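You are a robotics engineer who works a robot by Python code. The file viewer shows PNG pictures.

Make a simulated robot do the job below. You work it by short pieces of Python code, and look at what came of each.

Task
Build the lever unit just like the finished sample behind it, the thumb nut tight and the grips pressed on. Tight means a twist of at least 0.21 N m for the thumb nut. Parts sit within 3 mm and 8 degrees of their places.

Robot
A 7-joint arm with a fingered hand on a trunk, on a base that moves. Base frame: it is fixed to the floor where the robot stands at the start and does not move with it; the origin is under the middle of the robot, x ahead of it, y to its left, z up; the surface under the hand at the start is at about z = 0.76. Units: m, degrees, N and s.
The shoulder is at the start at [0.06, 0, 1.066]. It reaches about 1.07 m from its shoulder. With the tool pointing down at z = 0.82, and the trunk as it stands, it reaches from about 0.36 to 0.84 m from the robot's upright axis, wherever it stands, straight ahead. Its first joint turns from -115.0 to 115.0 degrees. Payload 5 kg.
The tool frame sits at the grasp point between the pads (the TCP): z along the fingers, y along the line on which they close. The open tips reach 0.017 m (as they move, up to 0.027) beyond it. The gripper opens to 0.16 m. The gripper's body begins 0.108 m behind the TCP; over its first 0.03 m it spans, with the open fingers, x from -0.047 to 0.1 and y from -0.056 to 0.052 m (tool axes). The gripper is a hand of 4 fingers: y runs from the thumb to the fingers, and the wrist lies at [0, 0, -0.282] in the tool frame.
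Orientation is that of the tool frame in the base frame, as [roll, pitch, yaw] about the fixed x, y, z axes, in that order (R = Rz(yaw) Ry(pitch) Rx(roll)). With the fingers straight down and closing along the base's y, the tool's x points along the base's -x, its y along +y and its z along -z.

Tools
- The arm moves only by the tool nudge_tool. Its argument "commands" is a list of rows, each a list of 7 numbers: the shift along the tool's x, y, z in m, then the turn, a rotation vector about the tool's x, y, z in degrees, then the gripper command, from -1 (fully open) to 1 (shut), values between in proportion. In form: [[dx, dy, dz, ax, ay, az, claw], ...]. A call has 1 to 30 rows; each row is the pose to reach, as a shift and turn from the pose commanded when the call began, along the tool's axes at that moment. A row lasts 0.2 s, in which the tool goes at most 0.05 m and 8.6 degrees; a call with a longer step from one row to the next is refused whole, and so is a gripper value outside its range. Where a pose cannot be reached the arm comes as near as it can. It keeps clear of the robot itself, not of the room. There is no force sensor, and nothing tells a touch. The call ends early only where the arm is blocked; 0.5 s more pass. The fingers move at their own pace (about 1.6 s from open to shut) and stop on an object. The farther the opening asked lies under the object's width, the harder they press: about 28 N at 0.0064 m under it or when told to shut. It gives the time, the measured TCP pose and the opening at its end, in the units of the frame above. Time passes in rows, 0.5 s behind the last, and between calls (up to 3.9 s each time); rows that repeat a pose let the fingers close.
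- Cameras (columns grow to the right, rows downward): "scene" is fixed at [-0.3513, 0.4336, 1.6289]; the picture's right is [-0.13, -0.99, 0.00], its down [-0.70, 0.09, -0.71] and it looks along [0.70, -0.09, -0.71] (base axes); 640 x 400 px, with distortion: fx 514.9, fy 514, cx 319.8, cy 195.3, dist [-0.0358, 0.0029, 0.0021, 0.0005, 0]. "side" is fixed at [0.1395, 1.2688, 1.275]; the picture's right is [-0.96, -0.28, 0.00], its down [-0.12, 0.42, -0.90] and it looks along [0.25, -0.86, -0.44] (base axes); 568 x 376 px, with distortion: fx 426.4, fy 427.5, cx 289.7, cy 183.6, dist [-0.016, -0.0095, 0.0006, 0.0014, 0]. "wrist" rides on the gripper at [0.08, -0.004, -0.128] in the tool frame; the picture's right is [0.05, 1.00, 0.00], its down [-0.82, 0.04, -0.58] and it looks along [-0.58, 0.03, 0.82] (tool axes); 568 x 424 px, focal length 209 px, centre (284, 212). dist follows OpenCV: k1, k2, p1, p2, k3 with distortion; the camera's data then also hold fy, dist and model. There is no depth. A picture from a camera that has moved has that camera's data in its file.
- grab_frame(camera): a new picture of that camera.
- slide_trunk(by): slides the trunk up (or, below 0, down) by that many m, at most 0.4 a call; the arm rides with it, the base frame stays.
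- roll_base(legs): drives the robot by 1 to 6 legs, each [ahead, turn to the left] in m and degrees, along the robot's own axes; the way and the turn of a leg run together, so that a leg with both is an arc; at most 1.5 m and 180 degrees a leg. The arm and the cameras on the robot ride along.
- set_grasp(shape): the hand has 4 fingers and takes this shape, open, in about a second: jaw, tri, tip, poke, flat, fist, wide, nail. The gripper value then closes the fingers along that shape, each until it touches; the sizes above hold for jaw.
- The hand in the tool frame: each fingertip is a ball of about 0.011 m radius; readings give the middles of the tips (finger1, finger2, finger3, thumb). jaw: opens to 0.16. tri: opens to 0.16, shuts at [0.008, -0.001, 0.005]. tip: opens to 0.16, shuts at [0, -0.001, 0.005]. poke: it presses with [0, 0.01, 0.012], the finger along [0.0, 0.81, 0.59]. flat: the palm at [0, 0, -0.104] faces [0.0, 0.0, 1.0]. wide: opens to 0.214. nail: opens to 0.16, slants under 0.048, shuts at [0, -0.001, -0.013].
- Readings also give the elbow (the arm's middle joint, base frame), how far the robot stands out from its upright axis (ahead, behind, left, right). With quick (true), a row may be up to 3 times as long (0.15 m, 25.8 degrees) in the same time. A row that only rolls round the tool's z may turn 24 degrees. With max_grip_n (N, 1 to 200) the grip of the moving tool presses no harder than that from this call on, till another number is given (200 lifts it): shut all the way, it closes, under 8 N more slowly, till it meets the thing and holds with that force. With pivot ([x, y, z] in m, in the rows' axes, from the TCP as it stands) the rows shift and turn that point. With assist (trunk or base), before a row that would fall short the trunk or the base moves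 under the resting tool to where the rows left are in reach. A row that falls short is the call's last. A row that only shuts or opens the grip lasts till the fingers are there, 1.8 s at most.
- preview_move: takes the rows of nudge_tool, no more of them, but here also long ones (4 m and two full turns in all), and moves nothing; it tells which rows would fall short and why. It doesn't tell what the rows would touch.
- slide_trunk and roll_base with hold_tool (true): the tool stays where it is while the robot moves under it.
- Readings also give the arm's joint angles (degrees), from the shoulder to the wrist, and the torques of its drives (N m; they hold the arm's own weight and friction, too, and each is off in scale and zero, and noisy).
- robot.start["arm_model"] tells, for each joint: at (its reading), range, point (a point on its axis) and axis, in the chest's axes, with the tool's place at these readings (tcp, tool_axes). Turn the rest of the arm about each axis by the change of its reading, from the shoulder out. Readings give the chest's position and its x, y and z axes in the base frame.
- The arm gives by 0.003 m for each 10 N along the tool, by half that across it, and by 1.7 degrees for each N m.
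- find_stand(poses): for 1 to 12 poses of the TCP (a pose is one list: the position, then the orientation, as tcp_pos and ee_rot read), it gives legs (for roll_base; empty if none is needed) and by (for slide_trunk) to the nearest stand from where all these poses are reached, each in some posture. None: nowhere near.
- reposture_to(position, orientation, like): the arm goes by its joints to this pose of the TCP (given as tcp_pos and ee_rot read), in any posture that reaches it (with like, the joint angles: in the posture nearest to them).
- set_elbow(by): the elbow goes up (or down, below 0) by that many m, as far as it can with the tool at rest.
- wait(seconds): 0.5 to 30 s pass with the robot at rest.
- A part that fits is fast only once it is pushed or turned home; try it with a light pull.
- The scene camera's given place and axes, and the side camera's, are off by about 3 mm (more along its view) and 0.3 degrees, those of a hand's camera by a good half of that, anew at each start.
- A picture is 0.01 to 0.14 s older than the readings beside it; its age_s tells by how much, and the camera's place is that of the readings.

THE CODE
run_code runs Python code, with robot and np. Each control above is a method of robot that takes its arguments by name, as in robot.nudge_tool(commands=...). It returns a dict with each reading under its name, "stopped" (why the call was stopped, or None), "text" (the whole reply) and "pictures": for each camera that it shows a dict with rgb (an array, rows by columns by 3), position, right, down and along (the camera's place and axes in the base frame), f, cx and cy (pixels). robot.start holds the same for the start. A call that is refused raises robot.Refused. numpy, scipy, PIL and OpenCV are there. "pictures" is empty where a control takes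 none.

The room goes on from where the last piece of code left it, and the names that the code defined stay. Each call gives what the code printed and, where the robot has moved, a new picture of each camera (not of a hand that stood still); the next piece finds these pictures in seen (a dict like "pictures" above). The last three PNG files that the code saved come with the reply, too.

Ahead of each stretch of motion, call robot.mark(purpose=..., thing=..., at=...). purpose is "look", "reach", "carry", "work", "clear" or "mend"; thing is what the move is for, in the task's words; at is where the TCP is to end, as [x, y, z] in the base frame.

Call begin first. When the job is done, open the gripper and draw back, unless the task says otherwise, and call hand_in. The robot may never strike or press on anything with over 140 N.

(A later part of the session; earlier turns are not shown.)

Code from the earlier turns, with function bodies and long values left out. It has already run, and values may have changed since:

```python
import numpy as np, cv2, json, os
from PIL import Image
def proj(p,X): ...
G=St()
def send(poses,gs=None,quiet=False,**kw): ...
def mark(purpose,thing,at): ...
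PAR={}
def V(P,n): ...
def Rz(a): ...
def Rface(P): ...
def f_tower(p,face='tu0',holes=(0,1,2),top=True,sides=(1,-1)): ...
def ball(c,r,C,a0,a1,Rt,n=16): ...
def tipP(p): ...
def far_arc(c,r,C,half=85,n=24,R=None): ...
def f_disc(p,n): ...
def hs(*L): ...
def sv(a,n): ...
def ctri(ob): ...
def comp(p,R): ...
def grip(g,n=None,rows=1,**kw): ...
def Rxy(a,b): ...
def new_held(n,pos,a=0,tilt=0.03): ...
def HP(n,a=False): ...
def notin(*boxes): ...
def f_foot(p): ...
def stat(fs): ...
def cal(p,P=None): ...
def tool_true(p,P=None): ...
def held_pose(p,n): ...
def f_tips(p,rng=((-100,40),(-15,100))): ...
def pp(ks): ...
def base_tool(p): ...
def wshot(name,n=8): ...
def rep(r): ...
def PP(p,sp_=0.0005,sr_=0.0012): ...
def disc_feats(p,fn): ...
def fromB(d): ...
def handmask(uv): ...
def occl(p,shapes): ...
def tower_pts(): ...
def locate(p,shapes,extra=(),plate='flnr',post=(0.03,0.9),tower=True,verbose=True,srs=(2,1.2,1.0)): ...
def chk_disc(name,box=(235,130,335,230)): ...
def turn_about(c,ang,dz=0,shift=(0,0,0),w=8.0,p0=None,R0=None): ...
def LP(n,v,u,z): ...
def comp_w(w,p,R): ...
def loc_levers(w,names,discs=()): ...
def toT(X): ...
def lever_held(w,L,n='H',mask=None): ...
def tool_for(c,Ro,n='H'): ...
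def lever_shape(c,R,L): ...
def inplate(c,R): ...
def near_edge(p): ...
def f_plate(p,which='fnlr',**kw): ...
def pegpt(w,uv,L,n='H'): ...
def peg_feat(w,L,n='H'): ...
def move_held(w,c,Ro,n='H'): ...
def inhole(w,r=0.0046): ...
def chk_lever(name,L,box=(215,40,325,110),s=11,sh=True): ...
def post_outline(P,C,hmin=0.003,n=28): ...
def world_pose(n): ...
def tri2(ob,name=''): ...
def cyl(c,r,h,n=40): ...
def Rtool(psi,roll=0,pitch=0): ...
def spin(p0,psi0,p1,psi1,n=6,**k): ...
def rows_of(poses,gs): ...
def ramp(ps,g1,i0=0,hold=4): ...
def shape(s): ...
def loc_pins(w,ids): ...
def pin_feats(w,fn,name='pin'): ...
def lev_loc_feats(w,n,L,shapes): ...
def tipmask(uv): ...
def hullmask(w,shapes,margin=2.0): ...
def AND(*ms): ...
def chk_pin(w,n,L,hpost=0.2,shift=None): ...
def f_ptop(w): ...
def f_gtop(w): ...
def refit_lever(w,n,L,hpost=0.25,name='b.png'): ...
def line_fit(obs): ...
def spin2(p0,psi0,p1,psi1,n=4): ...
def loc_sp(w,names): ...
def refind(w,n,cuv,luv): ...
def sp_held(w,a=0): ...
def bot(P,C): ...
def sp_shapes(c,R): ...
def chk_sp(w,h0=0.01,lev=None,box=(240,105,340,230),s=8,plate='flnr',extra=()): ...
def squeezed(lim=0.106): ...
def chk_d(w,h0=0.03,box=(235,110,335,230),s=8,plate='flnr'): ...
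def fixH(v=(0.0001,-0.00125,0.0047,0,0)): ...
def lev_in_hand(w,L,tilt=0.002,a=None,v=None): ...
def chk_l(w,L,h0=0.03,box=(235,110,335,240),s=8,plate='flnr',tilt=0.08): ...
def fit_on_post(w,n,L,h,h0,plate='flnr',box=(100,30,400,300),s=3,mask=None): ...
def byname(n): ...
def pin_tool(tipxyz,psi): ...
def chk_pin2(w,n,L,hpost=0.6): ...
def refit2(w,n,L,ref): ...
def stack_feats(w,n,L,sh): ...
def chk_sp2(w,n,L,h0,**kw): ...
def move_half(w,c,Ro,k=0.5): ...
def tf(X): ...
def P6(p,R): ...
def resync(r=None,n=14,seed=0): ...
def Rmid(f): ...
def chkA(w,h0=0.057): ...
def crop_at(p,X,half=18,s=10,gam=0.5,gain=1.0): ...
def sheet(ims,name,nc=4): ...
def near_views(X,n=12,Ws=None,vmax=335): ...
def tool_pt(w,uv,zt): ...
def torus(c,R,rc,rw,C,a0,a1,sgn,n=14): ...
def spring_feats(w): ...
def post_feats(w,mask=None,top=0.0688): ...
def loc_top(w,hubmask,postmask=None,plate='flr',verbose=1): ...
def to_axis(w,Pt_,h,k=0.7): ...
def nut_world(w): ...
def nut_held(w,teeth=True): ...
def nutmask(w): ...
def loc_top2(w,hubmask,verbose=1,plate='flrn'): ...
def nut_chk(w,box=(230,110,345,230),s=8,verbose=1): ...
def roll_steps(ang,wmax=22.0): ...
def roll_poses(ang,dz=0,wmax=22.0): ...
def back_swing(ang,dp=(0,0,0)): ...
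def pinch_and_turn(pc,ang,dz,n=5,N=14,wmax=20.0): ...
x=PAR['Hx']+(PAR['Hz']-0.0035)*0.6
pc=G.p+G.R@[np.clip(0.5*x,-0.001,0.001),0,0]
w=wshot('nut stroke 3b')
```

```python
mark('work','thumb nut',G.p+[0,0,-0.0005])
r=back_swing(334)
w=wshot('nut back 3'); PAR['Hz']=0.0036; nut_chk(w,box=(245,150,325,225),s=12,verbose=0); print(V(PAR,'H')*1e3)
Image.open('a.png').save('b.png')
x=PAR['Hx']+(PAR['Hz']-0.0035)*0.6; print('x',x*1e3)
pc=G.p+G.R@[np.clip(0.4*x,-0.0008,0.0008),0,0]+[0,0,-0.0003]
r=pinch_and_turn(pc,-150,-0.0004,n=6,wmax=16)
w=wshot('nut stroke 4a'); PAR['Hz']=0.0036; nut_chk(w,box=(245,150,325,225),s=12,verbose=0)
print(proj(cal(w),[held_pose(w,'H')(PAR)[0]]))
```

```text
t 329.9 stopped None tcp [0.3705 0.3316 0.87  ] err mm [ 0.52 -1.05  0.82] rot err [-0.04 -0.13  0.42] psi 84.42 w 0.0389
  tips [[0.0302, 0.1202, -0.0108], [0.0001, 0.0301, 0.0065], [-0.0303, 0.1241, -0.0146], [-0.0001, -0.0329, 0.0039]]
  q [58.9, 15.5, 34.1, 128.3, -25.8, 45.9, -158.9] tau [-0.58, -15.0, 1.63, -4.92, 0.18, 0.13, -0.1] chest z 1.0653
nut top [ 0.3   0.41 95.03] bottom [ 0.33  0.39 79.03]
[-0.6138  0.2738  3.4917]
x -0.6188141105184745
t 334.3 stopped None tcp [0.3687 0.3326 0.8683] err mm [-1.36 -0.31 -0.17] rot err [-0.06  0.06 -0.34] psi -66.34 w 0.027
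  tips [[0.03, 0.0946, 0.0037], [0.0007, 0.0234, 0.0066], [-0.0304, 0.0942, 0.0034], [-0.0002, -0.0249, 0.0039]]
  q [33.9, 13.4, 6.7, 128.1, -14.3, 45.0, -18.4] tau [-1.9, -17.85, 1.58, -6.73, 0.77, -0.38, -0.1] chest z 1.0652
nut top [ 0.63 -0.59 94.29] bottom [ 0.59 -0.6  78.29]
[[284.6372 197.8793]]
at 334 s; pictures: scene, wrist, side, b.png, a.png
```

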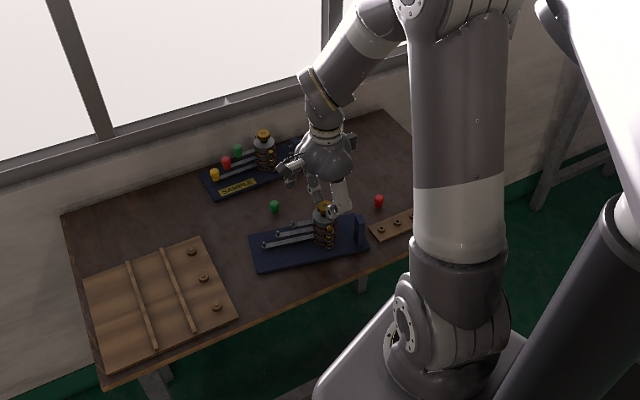

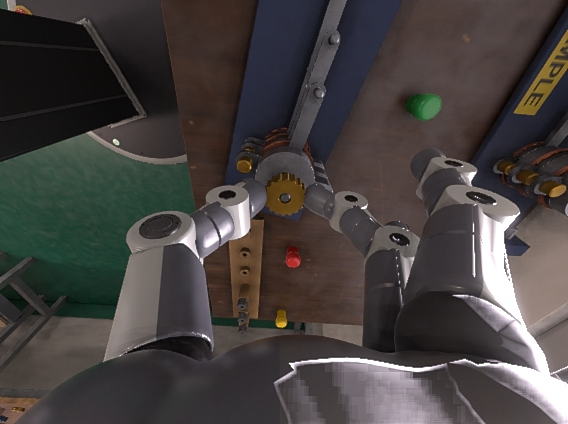

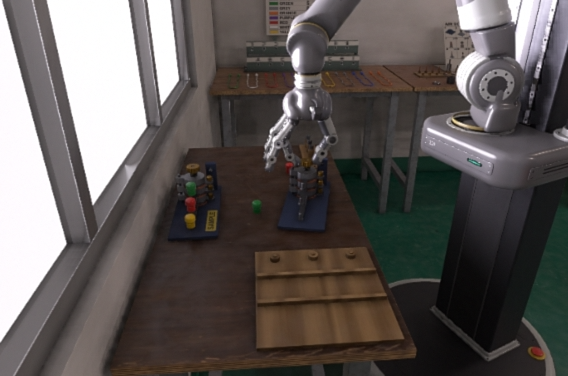

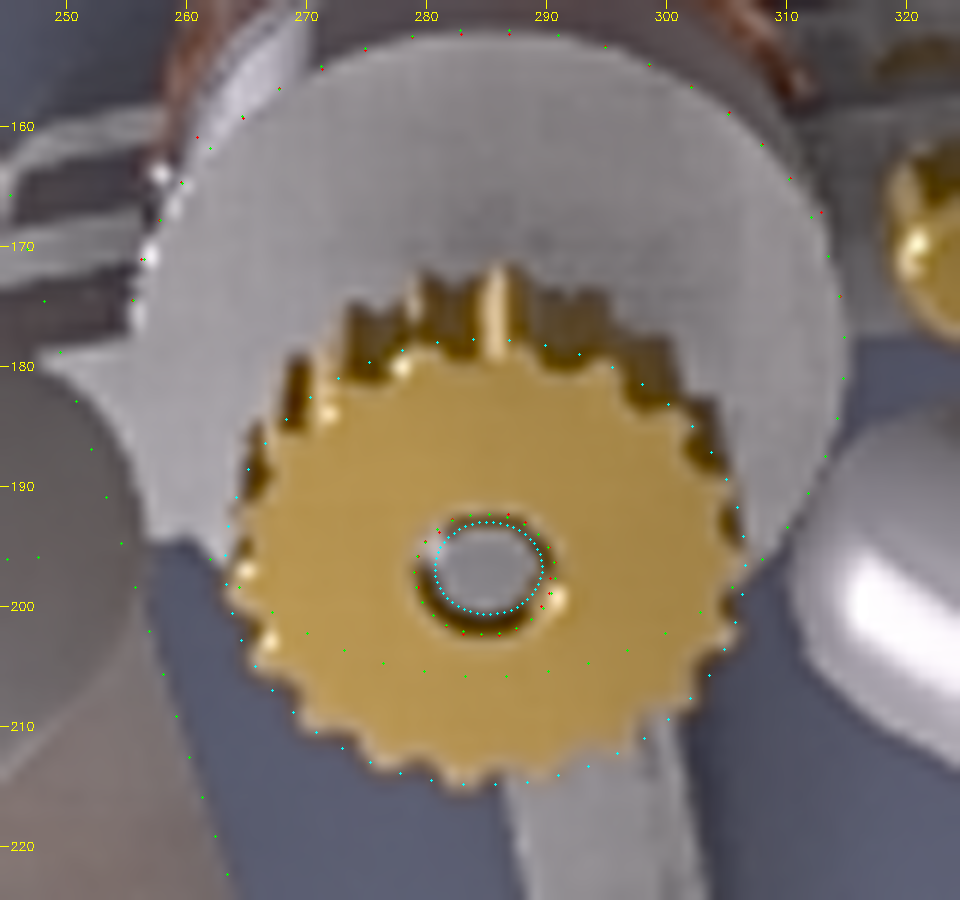

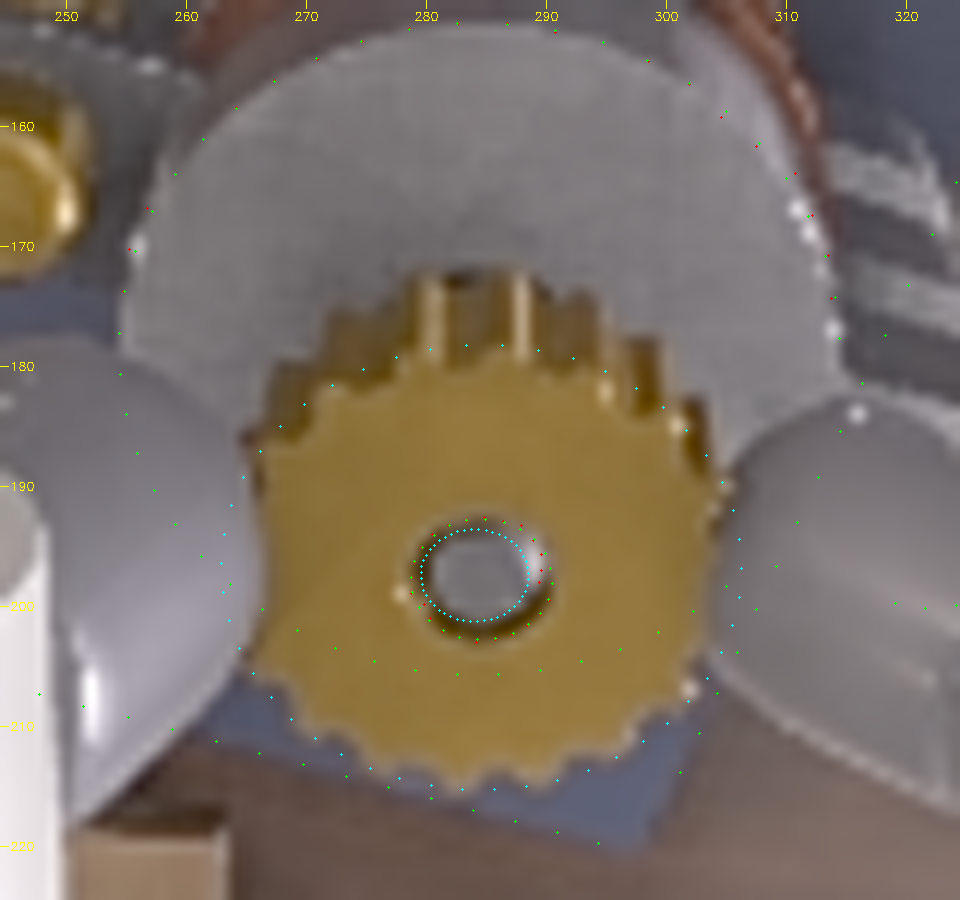

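```python
r=send(roll_poses(-90,-0.0003,14.0))
w=wshot('nut stroke 4b'); PAR['Hz']=0.0036; nut_chk(w,box=(245,150,325,225),s=12,verbose=0)
print(proj(cal(w),[held_pose(w,'H')(PAR)[0]]))
```

```text
t 336.8 stopped None tcp [0.3685 0.3333 0.8683] err mm [-1.53  0.37  0.07] rot err [-0.03  0.07  0.1 ] psi -155.90 w 0.027
  tips [[0.03, 0.0946, 0.0037], [-0.0003, 0.0242, 0.0063], [-0.0304, 0.0942, 0.0034], [-0.0002, -0.0249, 0.0039]]
  q [22.3, 13.3, -5.9, 128.2, -9.6, 45.0, 67.0] tau [0.54, -18.27, -0.87, -8.25, -0.05, -0.48, -0.12] chest z 1.0655
nut top [ 0.15 -0.22 95.27] bottom [ 0.14 -0.22 79.27]
[[284.7687 197.6122]]
at 337 s; pictures: scene, wrist, side, a.png
```

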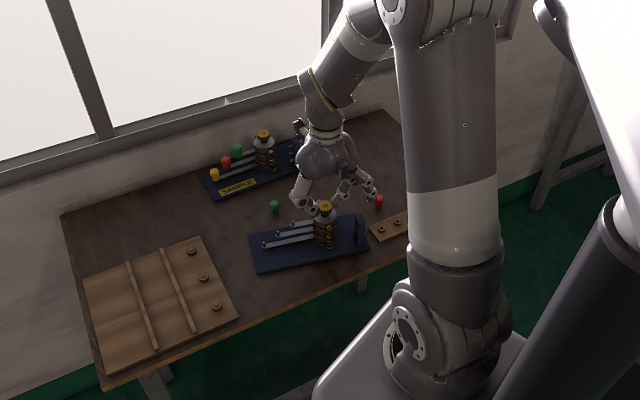

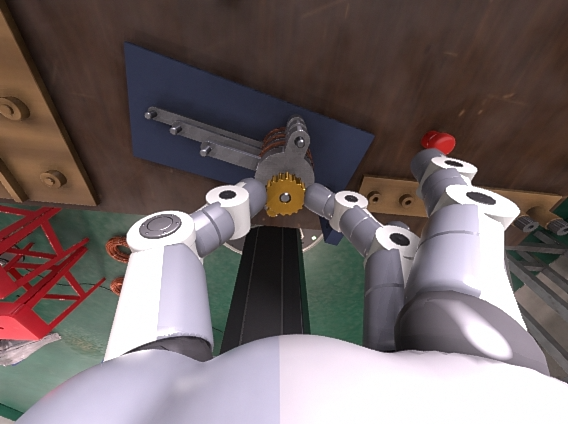

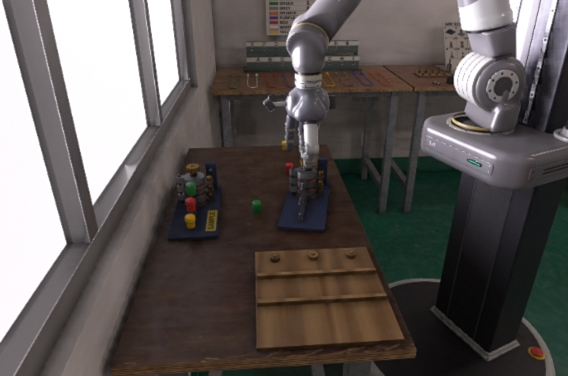

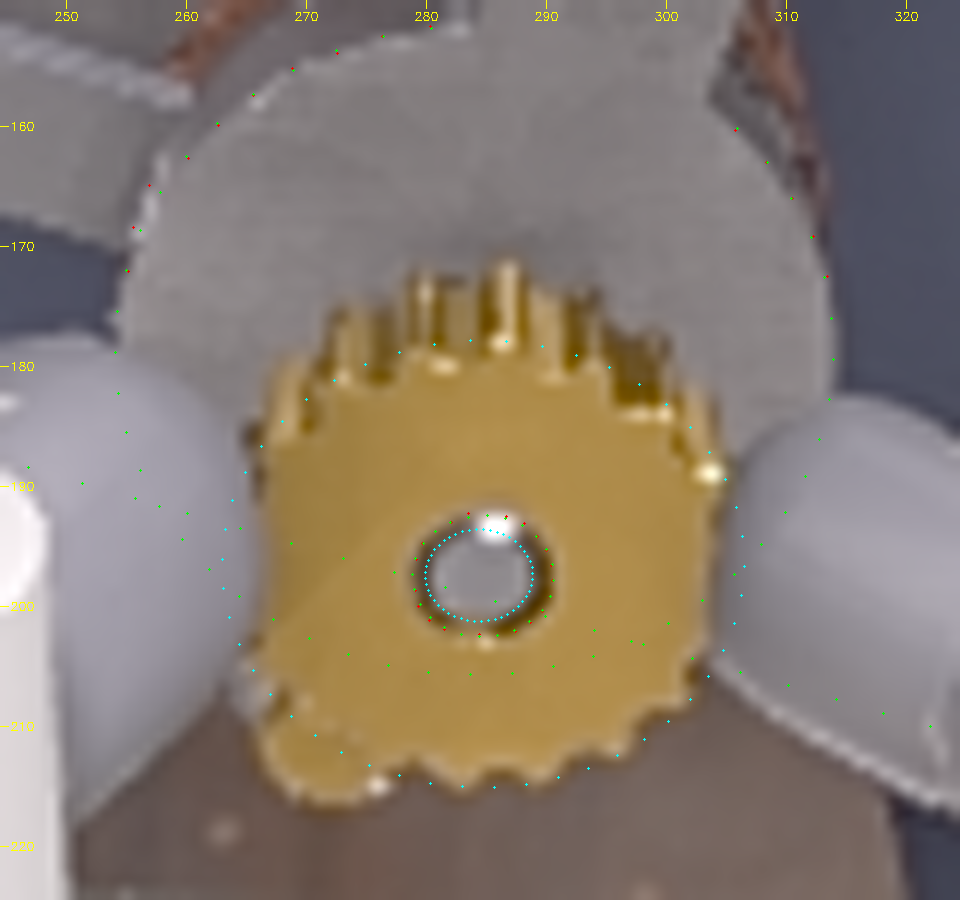

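```python
r=send(roll_poses(-94,-0.0003,14.0))
w=wshot('nut stroke 4c'); PAR['Hz']=0.0036; nut_chk(w,box=(245,150,325,225),s=12,verbose=0)
print(proj(cal(w),[held_pose(w,'H')(PAR)[0]]))
```

```text
t 338.8 stopped None tcp [0.3697 0.3333 0.8685] err mm [-0.37  0.37  0.58] rot err [ 0.03  0.01 -0.24] psi 109.76 w 0.0267
  tips [[0.03, 0.0946, 0.0037], [-0.0003, 0.0242, 0.0063], [-0.0304, 0.0942, 0.0034], [-0.0002, -0.0249, 0.0039]]
  q [6.3, 14.3, -23.3, 128.1, -2.9, 45.4, 155.1] tau [0.59, -17.1, -1.53, -7.14, 0.12, -0.14, -0.14] chest z 1.0655
nut top [ 0.23  0.63 93.55] bottom [ 0.22  0.64 77.55]
[[284.8698 197.4093]]
at 339 s; pictures: scene, wrist, side, a.png
```

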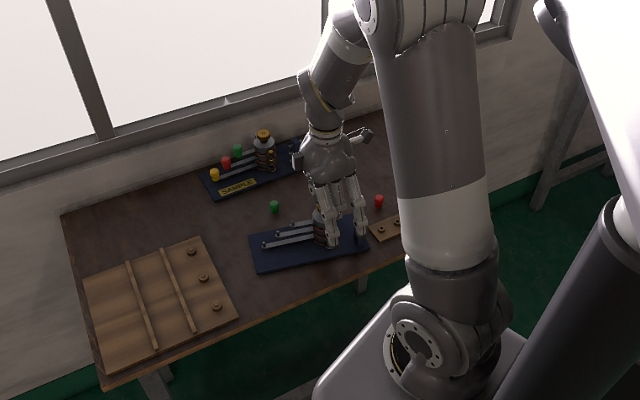

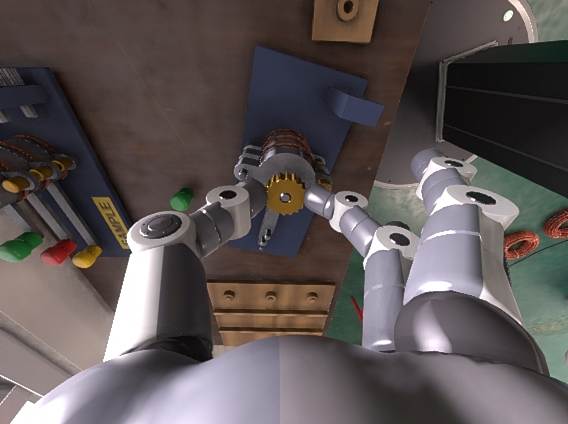

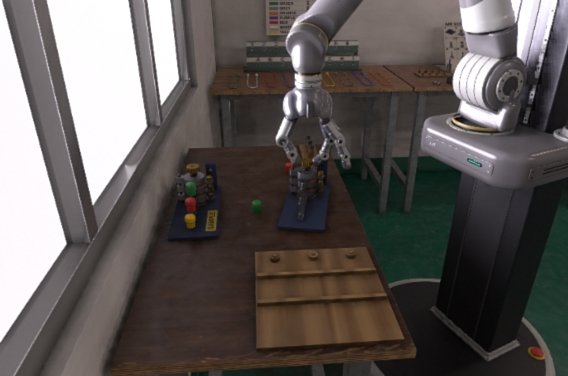

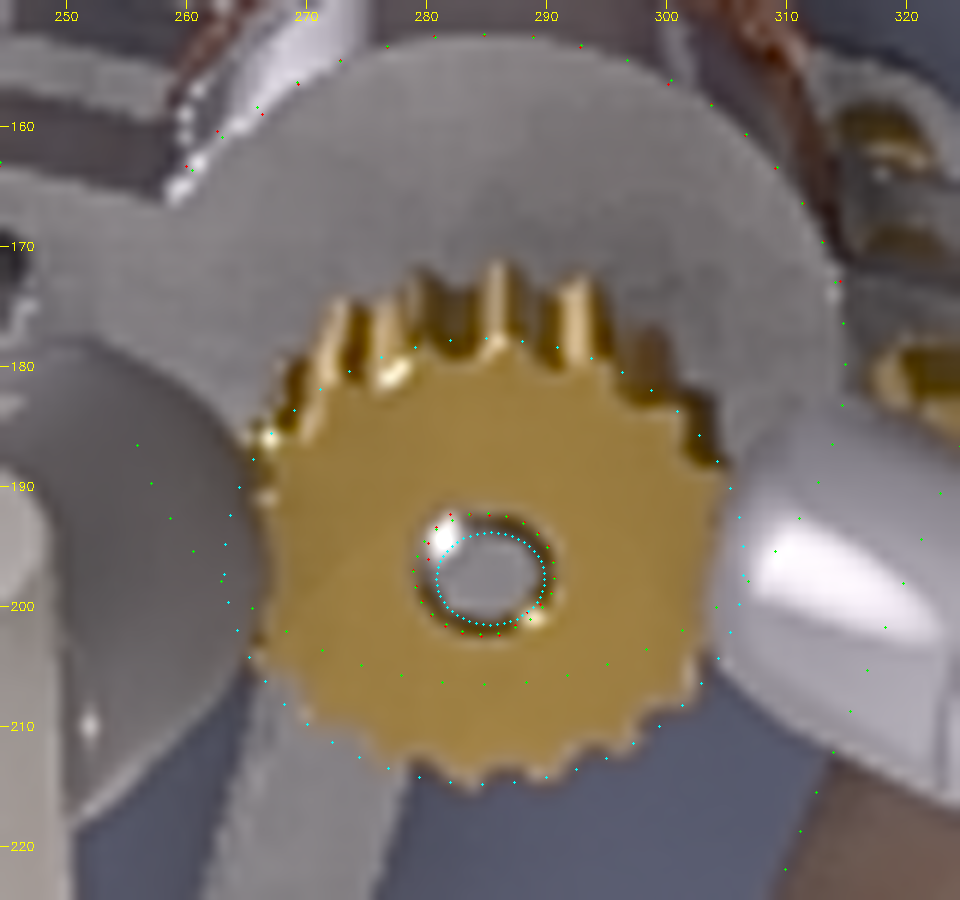

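```python
mark('work','thumb nut',G.p+[0,0,-0.0005])
r=back_swing(334)
w=wshot('nut back 4'); PAR['Hz']=0.0036; nut_chk(w,box=(245,150,325,225),s=12,verbose=0); print(V(PAR,'H')*1e3)
Image.open('a.png').save('b.png')
x=PAR['Hx']+(PAR['Hz']-0.0035)*0.6; print('x',x*1e3)
pc=G.p+G.R@[np.clip(0.4*x,-0.0008,0.0008),0,0]
r=pinch_and_turn(pc,-100,-0.0003,n=6,wmax=14)
w=wshot('nut stroke 5a'); PAR['Hz']=0.0036; nut_chk(w,box=(245,150,325,225),s=12,verbose=0)
print(proj(cal(w),[held_pose(w,'H')(PAR)[0]]))
```

```text
t 344.4 stopped None tcp [0.3696 0.3331 0.8684] err mm [-0.39  0.21  0.52] rot err [ 0.19 -0.04  0.17] psi 84.17 w 0.0399
  tips [[0.0304, 0.1217, -0.0116], [0.0004, 0.0314, 0.0066], [-0.0299, 0.1234, -0.013], [-0.0001, -0.0323, 0.0044]]
  q [58.5, 15.8, 33.5, 128.1, -25.3, 45.8, -159.1] tau [0.03, -14.79, 2.04, -5.01, 0.15, 0.15, -0.08] chest z 1.0663
nut top [ 0.28  0.45 94.13] bottom [ 0.29  0.5  78.13]
[0.049  0.2932 3.622 ]
x 0.12219303040942033
t 348.4 stopped None tcp [0.3712 0.3316 0.867 ] err mm [ 1.22 -1.23 -0.62] rot err [-0.01 -0.11  0.03] psi -15.97 w 0.027
  tips [[0.0302, 0.0989, 0.0034], [0.0003, 0.0237, 0.0056], [-0.0301, 0.1066, 0.0008], [0.0002, -0.024, 0.0033]]
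  q [41.6, 13.9, 14.8, 128.3, -17.2, 44.5, -65.9] tau [0.19, -16.07, 0.81, -5.68, 0.19, -0.17, -0.11] chest z 1.0663
nut top [ 0.7   0.21 94.66] bottom [ 0.74  0.21 78.66]
[[285.2565 197.1346]]
at 348 s; pictures: scene, wrist, side, b.png, a.png
```

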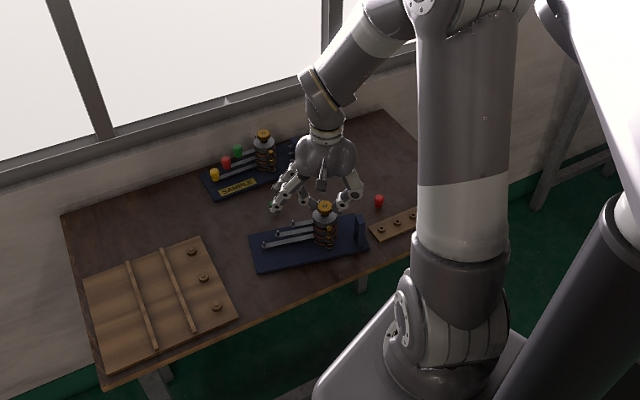

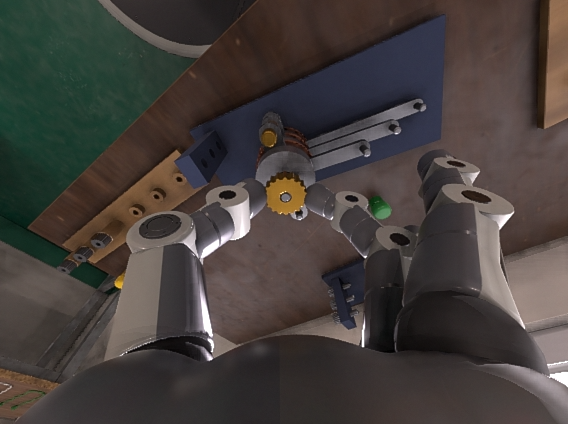

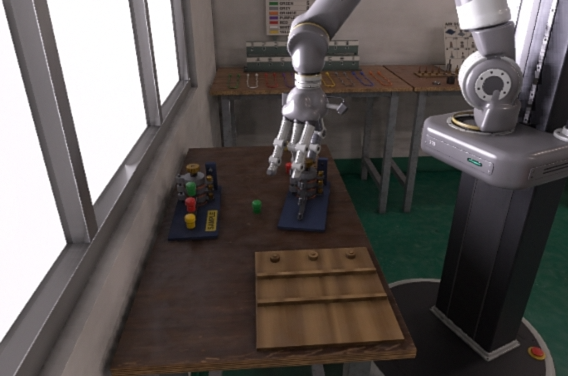

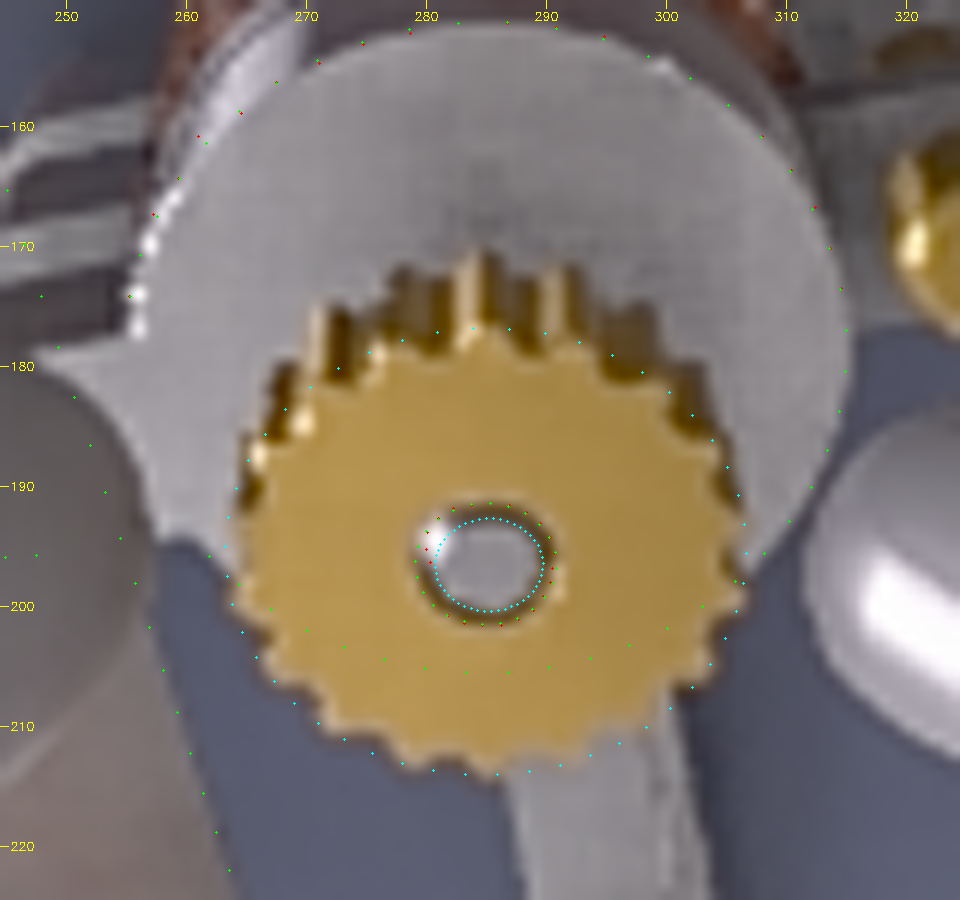

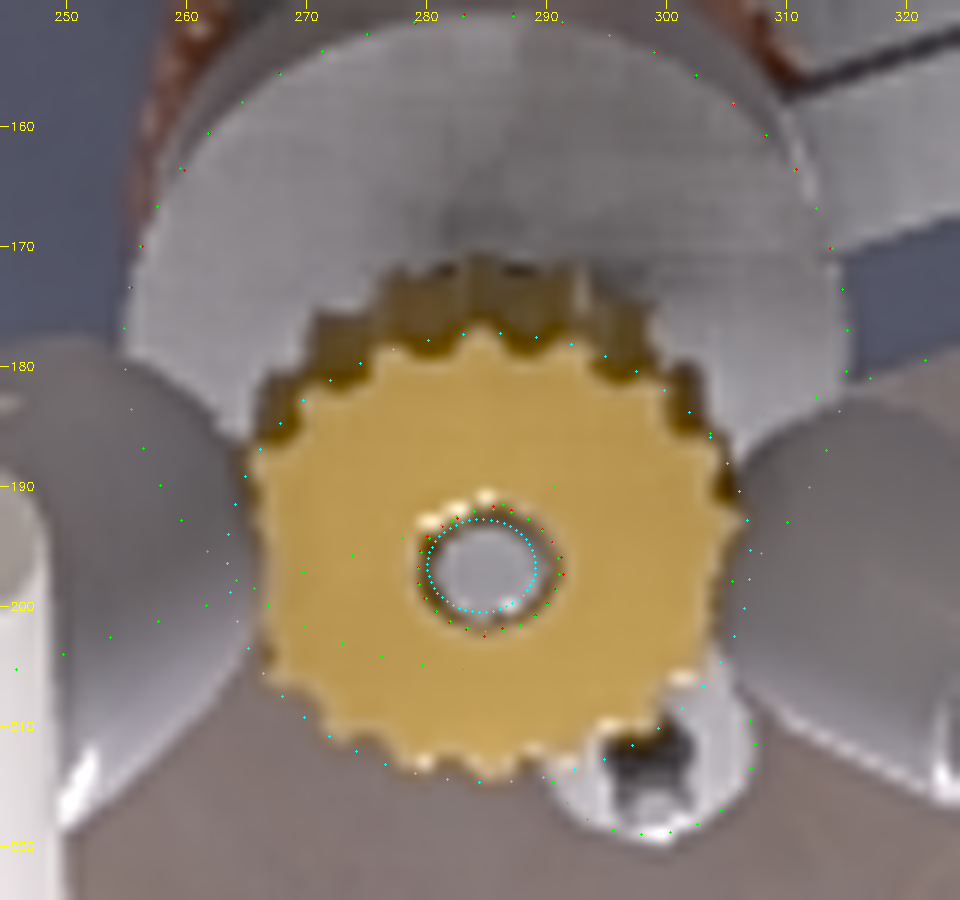

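```python
def teeth_phase(w):
    c,R=held_pose(w,'H')(PAR); q=cal(w); img=w['avg'] if 'avg' in w else w['rgb'].astype(np.float32)
    tp,Rt=tool_true(w); out=[]
    ang=np.radians(np.r_[np.arange(-50,50,1.0),np.arange(130,230,1.0)])
    X=c+0.0155*(np.outer(np.cos(ang),Rt[:,0])+np.outer(np.sin(ang),Rt[:,1])); uv=proj(q,X).astype(np.float32)
    px=cv2.remap(img.astype(np.float32),uv[:,:1].copy(),uv[:,1:].copy(),cv2.INTER_CUBIC)[:,0]
    for sl,s in((slice(0,100),px[:,0]+px[:,1]),(slice(100,200),px[:,0]+px[:,1]-2*px[:,2])):
        z=((s[sl]-s[sl].mean())*np.exp(18j*ang[sl])).sum(); out.append(np.degrees(np.angle(z))/18%20)
    return np.round(out,1)
print('before',teeth_phase(w))
r=send(roll_poses(-50,-0.0001,12.0))
w=wshot('nut stroke 5b'); PAR['Hz']=0.0036; nut_chk(w,box=(245,150,325,225),s=12,verbose=0)
print(proj(cal(w),[held_pose(w,'H')(PAR)[0]])); print('after',teeth_phase(w))
```

```text
before [14.8 16.2]
t 349.8 stopped None tcp [0.3703 0.3322 0.8669] err mm [ 0.26 -0.61 -0.62] rot err [-0.1   0.13 -0.24] psi -66.24 w 0.0274
  tips [[0.0302, 0.0989, 0.0034], [0.0003, 0.0237, 0.0056], [-0.0301, 0.1066, 0.0008], [-0.0007, -0.0256, 0.0038]]
  q [33.2, 13.6, 5.9, 128.3, -13.9, 44.5, -18.5] tau [-1.07, -16.84, 0.79, -6.33, 0.67, -0.3, 0.08] chest z 1.0663
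nut top [ 0.55 -0.36 93.63] bottom [ 0.51 -0.38 77.63]
[[284.7076 197.1118]]
after [14.8 13.4]
at 350 s; pictures: scene, wrist, side, a.png
```

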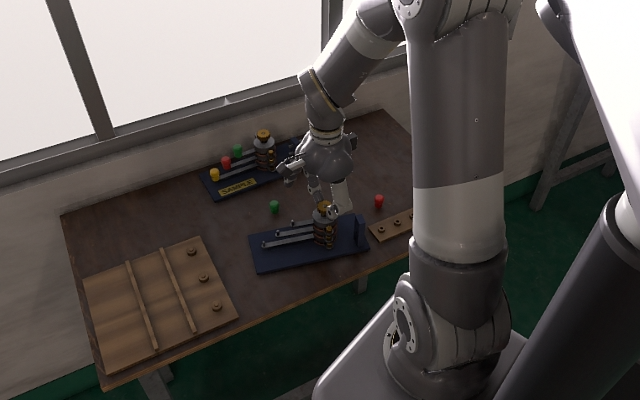

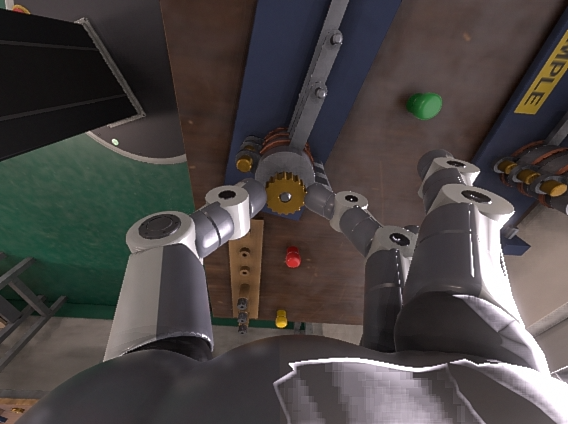

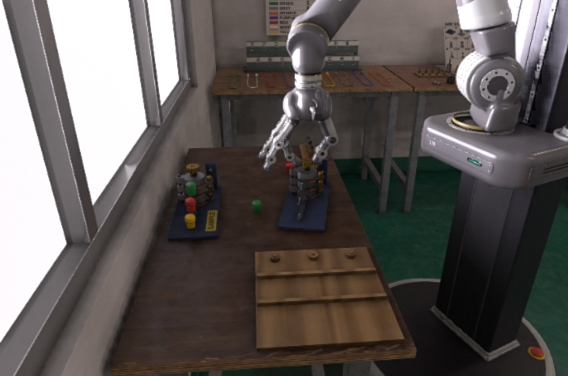

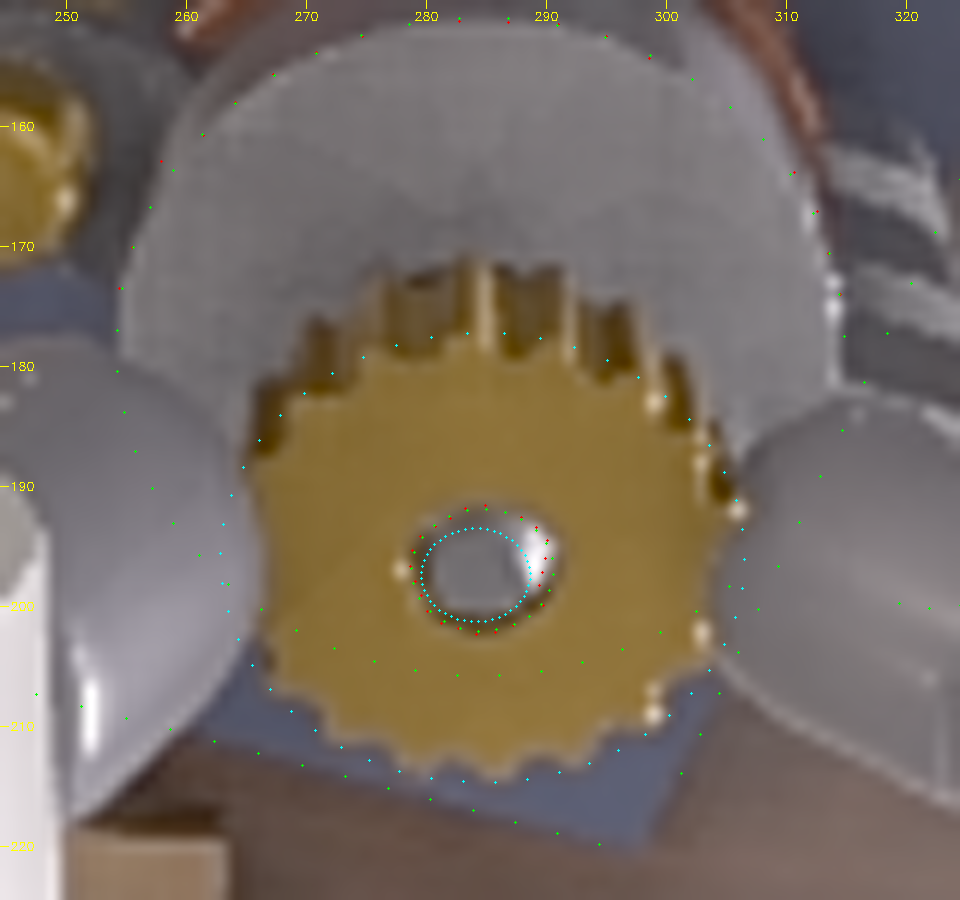

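```python
b=np.array([l['joint torques'][6] for l in G.log[G.n0:]]); print(np.round(b,2), np.median(b))
r=send(roll_poses(-15,0,6.0))
w=wshot('nut stroke 5c'); PAR['Hz']=0.0036; nut_chk(w,box=(245,150,325,225),s=12,verbose=0)
print(proj(cal(w),[held_pose(w,'H')(PAR)[0]])); print('after',teeth_phase(w))
g=robot.grab_frame(camera='wrist'); print([k for k in g.keys()]); print(g['text'][:1500])
```

```text
[-0.06 -0.11 -0.11 -0.12 -0.08 -0.08 -0.1  -0.06 -0.06 -0.06 -0.1  -0.13 -0.11 -0.13 -0.11 -0.08 -0.1  -0.1  -0.14 -0.09 -0.12 -0.07 -0.07 -0.07
 -0.08 -0.07 -0.09 -0.06 -0.03 -0.07 -0.03 -0.11 -0.13 -0.04 -0.1  -0.1  -0.12 -0.14 -0.08 -0.11  0.08] -0.09
t 350.7 stopped None tcp [0.3703 0.3317 0.8668] err mm [ 0.28 -1.16 -0.71] rot err [-0.05  0.15  0.18] psi -80.82 w 0.0275
  tips [[0.0302, 0.0989, 0.0034], [0.0003, 0.0237, 0.0056], [-0.0301, 0.1066, 0.0008], [-0.0007, -0.0256, 0.0038]]
  q [30.9, 13.6, 3.4, 128.2, -13.0, 44.7, -4.9] tau [-1.48, -16.04, 1.04, -6.89, 0.72, -0.2, 0.11] chest z 1.0663
nut top [ 0.43 -0.66 93.11] bottom [ 0.37 -0.66 77.11]
[[284.5895 197.1152]]
after [13.8 12.2]
['stopped', 'text', 'taken', 'pictures']
taken
at 351 s; pictures: scene, wrist, side, a.png
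```

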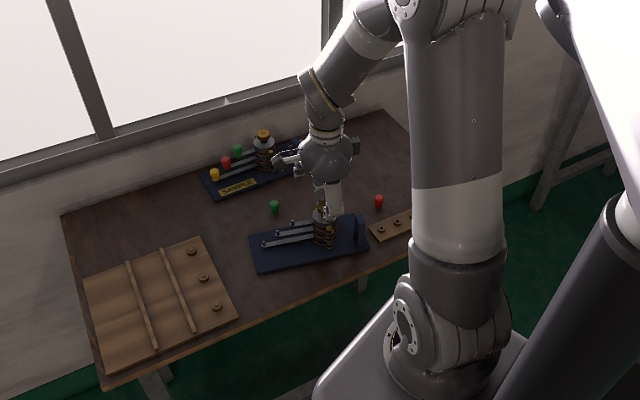

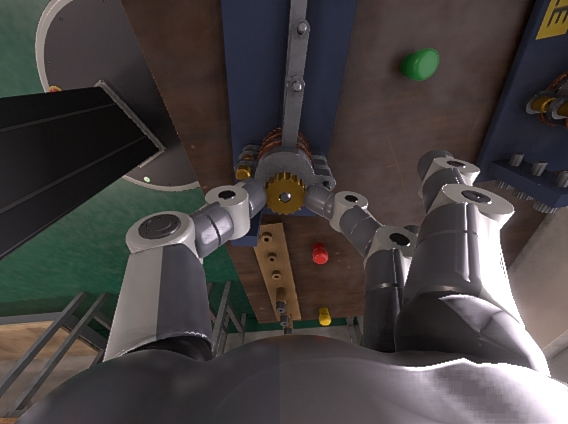

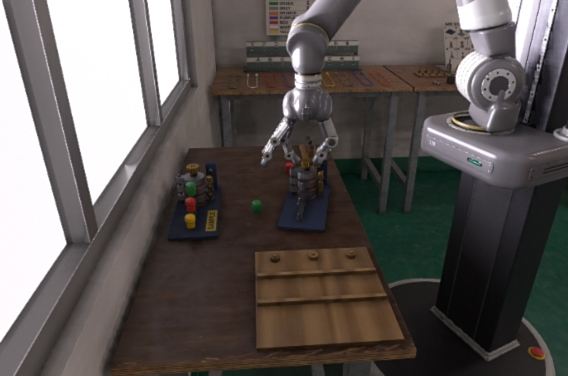

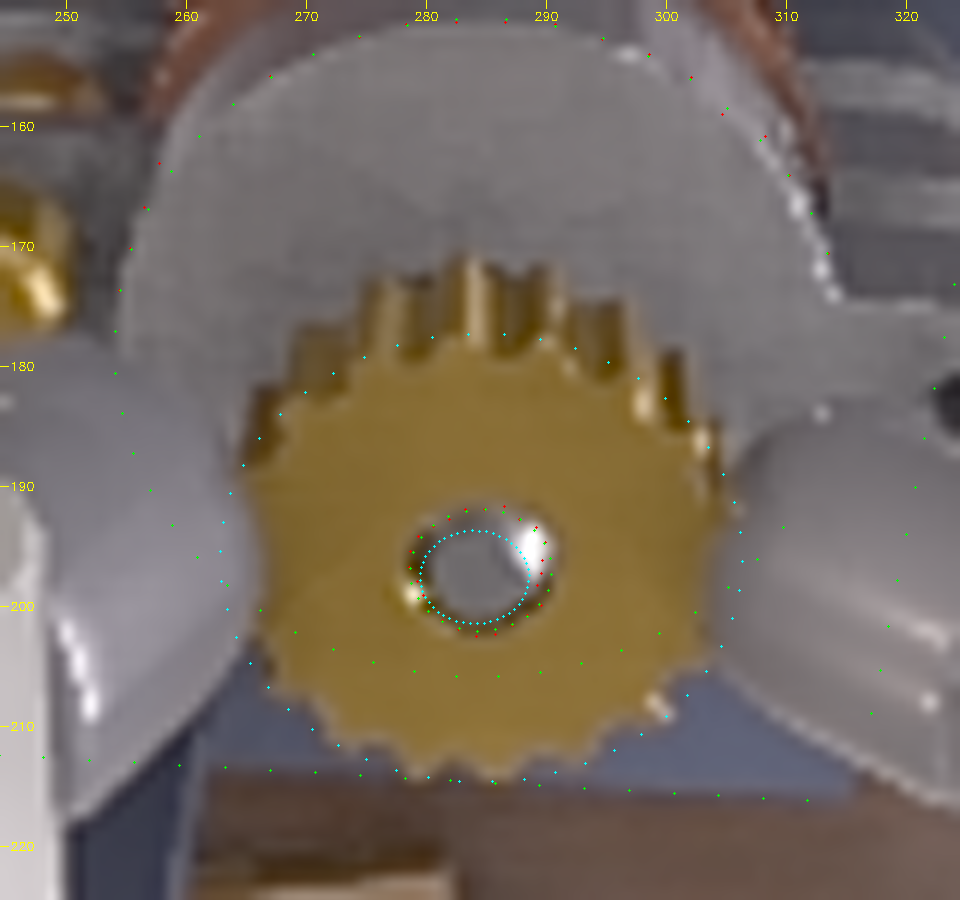

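```python
r=send([(G.p.copy(),G.R.copy())]+roll_poses(-35,-0.0001,7.0),1,max_grip_n=22)
w=wshot('nut stroke 5d'); PAR['Hz']=0.0036; nut_chk(w,box=(245,150,325,225),s=12,verbose=1)
print(proj(cal(w),[held_pose(w,'H')(PAR)[0]])); print('after',teeth_phase(w))
```

```text
t 352.2 stopped None tcp [0.3703 0.3334 0.8677] err mm [0.24 0.57 0.32] rot err [-0.16  0.11  0.43] psi -115.57 w 0.0275
  tips [[0.0293, 0.0962, 0.0034], [-0.0001, 0.0235, 0.0063], [-0.0301, 0.1066, 0.0008], [-0.0001, -0.0248, 0.0041]]
  q [27.9, 13.6, 0.2, 128.1, -11.8, 44.7, 28.9] tau [0.3, -17.51, -1.09, -8.12, 0.25, -0.54, 0.21] chest z 1.0658
Hx=-1.68±0.47  Hy=-0.20±0.06  Hz=2.99±0.75
nut stroke 5d_dx=0.35±0.07  nut stroke 5d_dy=-0.43±0.10  nut stroke 5d_dz=-0.85±0.23  nut stroke 5d_rx=0.32±1.07  nut stroke 5d_ry=0.94±0.98  nut stroke 5d_rz=1.30±0.92
nut stroke 5d/plf n31 0.43(0.28); nut stroke 5d/pll n5 0.40(0.06); nut stroke 5d/plr n0 0.00(0.00); nut stroke 5d/pln n25 0.11(-0.11); nut stroke 5d/ttoptu0 n0 0.00(0.00); nut stroke 5d/ttoptu1 n0 0.00(0.00); nut stroke 5d/ttopv1 n0 0.00(0.00); nut stroke 5d/ttopv-1 n0 0.00(0.00); nut stroke 5d/Ahub n15 0.16(-0.11); nut stroke 5d/Alug n12 0.45(-0.16)
true-cmd [ 0.5933  0.1415 -0.5274]
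nut top [-0.03 -0.35 93.63] bottom [-0.08 -0.38 77.63]
[[284.2124 198.9964]]
after [6.6 4.4]
at 352 s; pictures: scene, wrist, side, a.png
```

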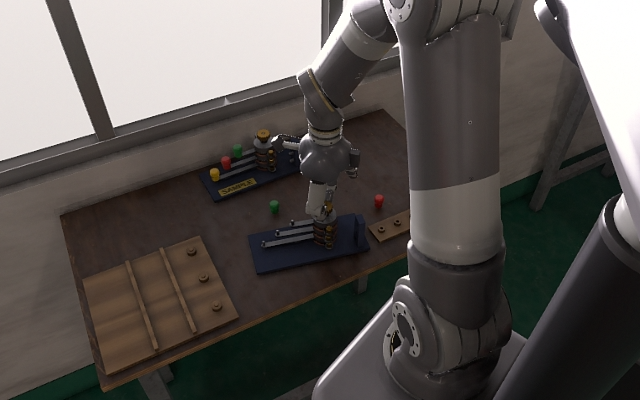

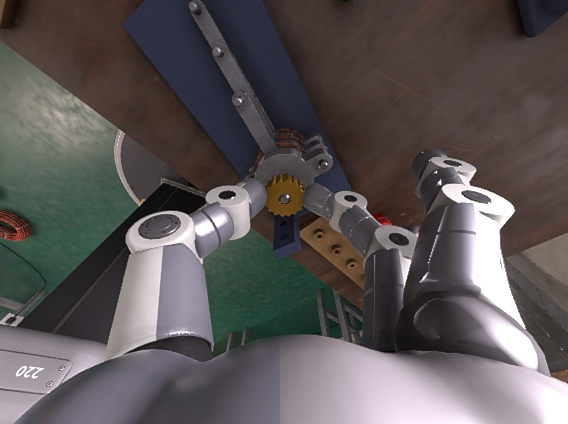

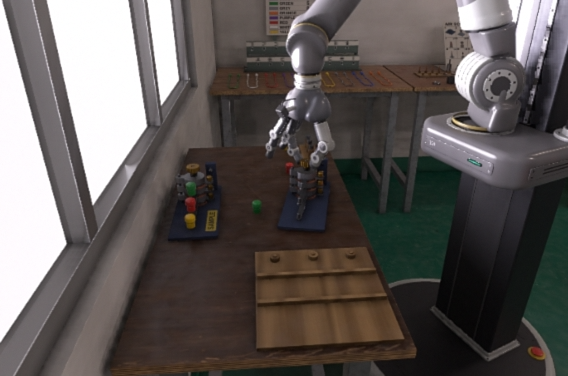

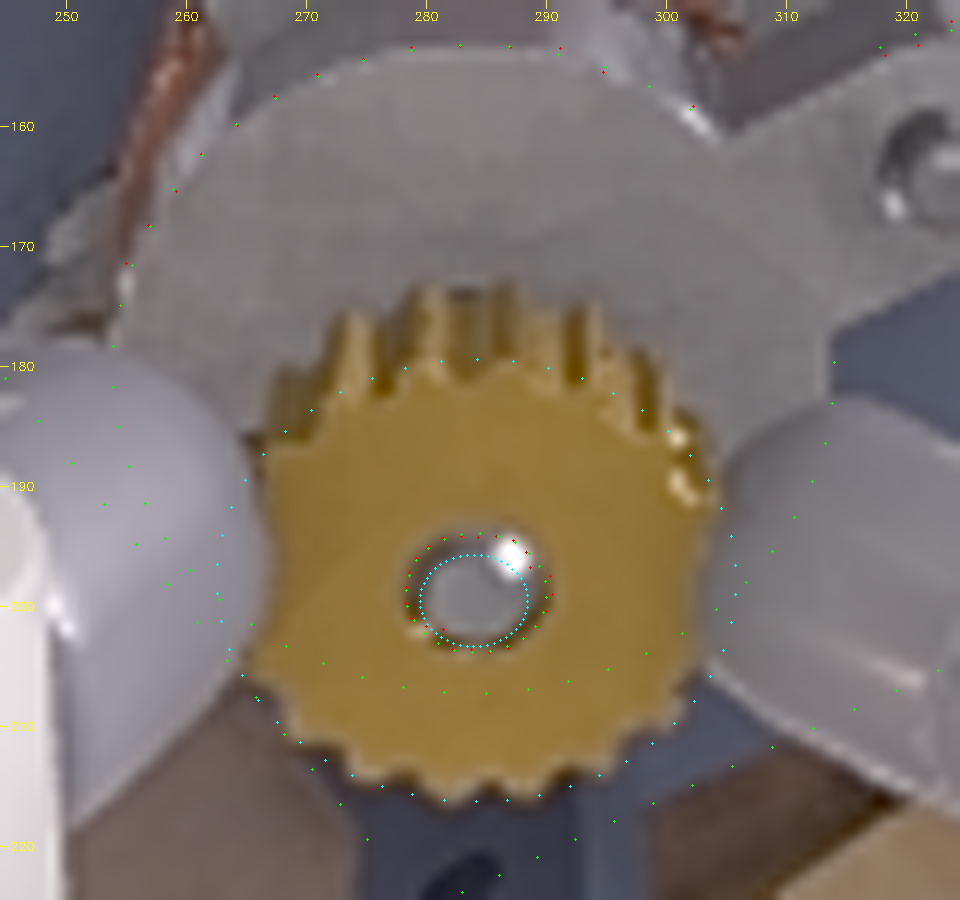

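```python
G0=G.p.copy(); sh=G.R@[-0.0008,0,0]
ps=[(G0+sh,G.R.copy())]*2+[(p_+sh,R_) for p_,R_ in roll_poses(-13,0,4.5)]
r=send(ps,1,max_grip_n=28)
w=wshot('nut stroke 5e'); PAR['Hz']=0.0033; nut_chk(w,box=(245,150,325,225),s=12,verbose=1)
print(proj(cal(w),[held_pose(w,'H')(PAR)[0]])); print('after',teeth_phase(w))
```

```text
t 353.6 stopped None tcp [0.3696 0.3329 0.8678] err mm [-0.09  0.74  0.35] rot err [ 0.08 -0.14  0.43] psi -128.57 w 0.0272
  tips [[0.0296, 0.0945, 0.0054], [-0.0001, 0.0235, 0.0063], [-0.0301, 0.1066, 0.0008], [-0.0001, -0.0248, 0.0041]]
  q [25.8, 13.3, -2.1, 128.4, -10.8, 44.4, 41.0] tau [0.96, -17.72, -2.05, -5.64, -0.05, 0.02, 0.22] chest z 1.0658
Hx=-0.57±0.45  Hy=-0.10±0.05  Hz=2.51±0.73
nut stroke 5e_dx=0.65±0.07  nut stroke 5e_dy=-0.78±0.09  nut stroke 5e_dz=-1.29±0.23  nut stroke 5e_rx=0.18±1.04  nut stroke 5e_ry=1.45±0.95  nut stroke 5e_rz=2.67±0.93
nut stroke 5e/plf n33 0.26(0.03); nut stroke 5e/pll n12 0.08(0.05); nut stroke 5e/plr n1 0.71(0.71); nut stroke 5e/pln n22 0.24(-0.24); nut stroke 5e/ttoptu0 n0 0.00(0.00); nut stroke 5e/ttoptu1 n0 0.00(0.00); nut stroke 5e/ttopv1 n0 0.00(0.00); nut stroke 5e/ttopv-1 n0 0.00(0.00); nut stroke 5e/Ahub n15 0.28(-0.12); nut stroke 5e/Alug n12 0.61(0.09)
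true-cmd [ 0.559  -0.0406 -0.938 ]
nut top [ 0.08 -0.2  93.69] bottom [ 0.1  -0.18 77.69]
[[284.4238 198.0699]]
after [3.  2.3]
at 354 s; pictures: scene, wrist, side, a.png
```

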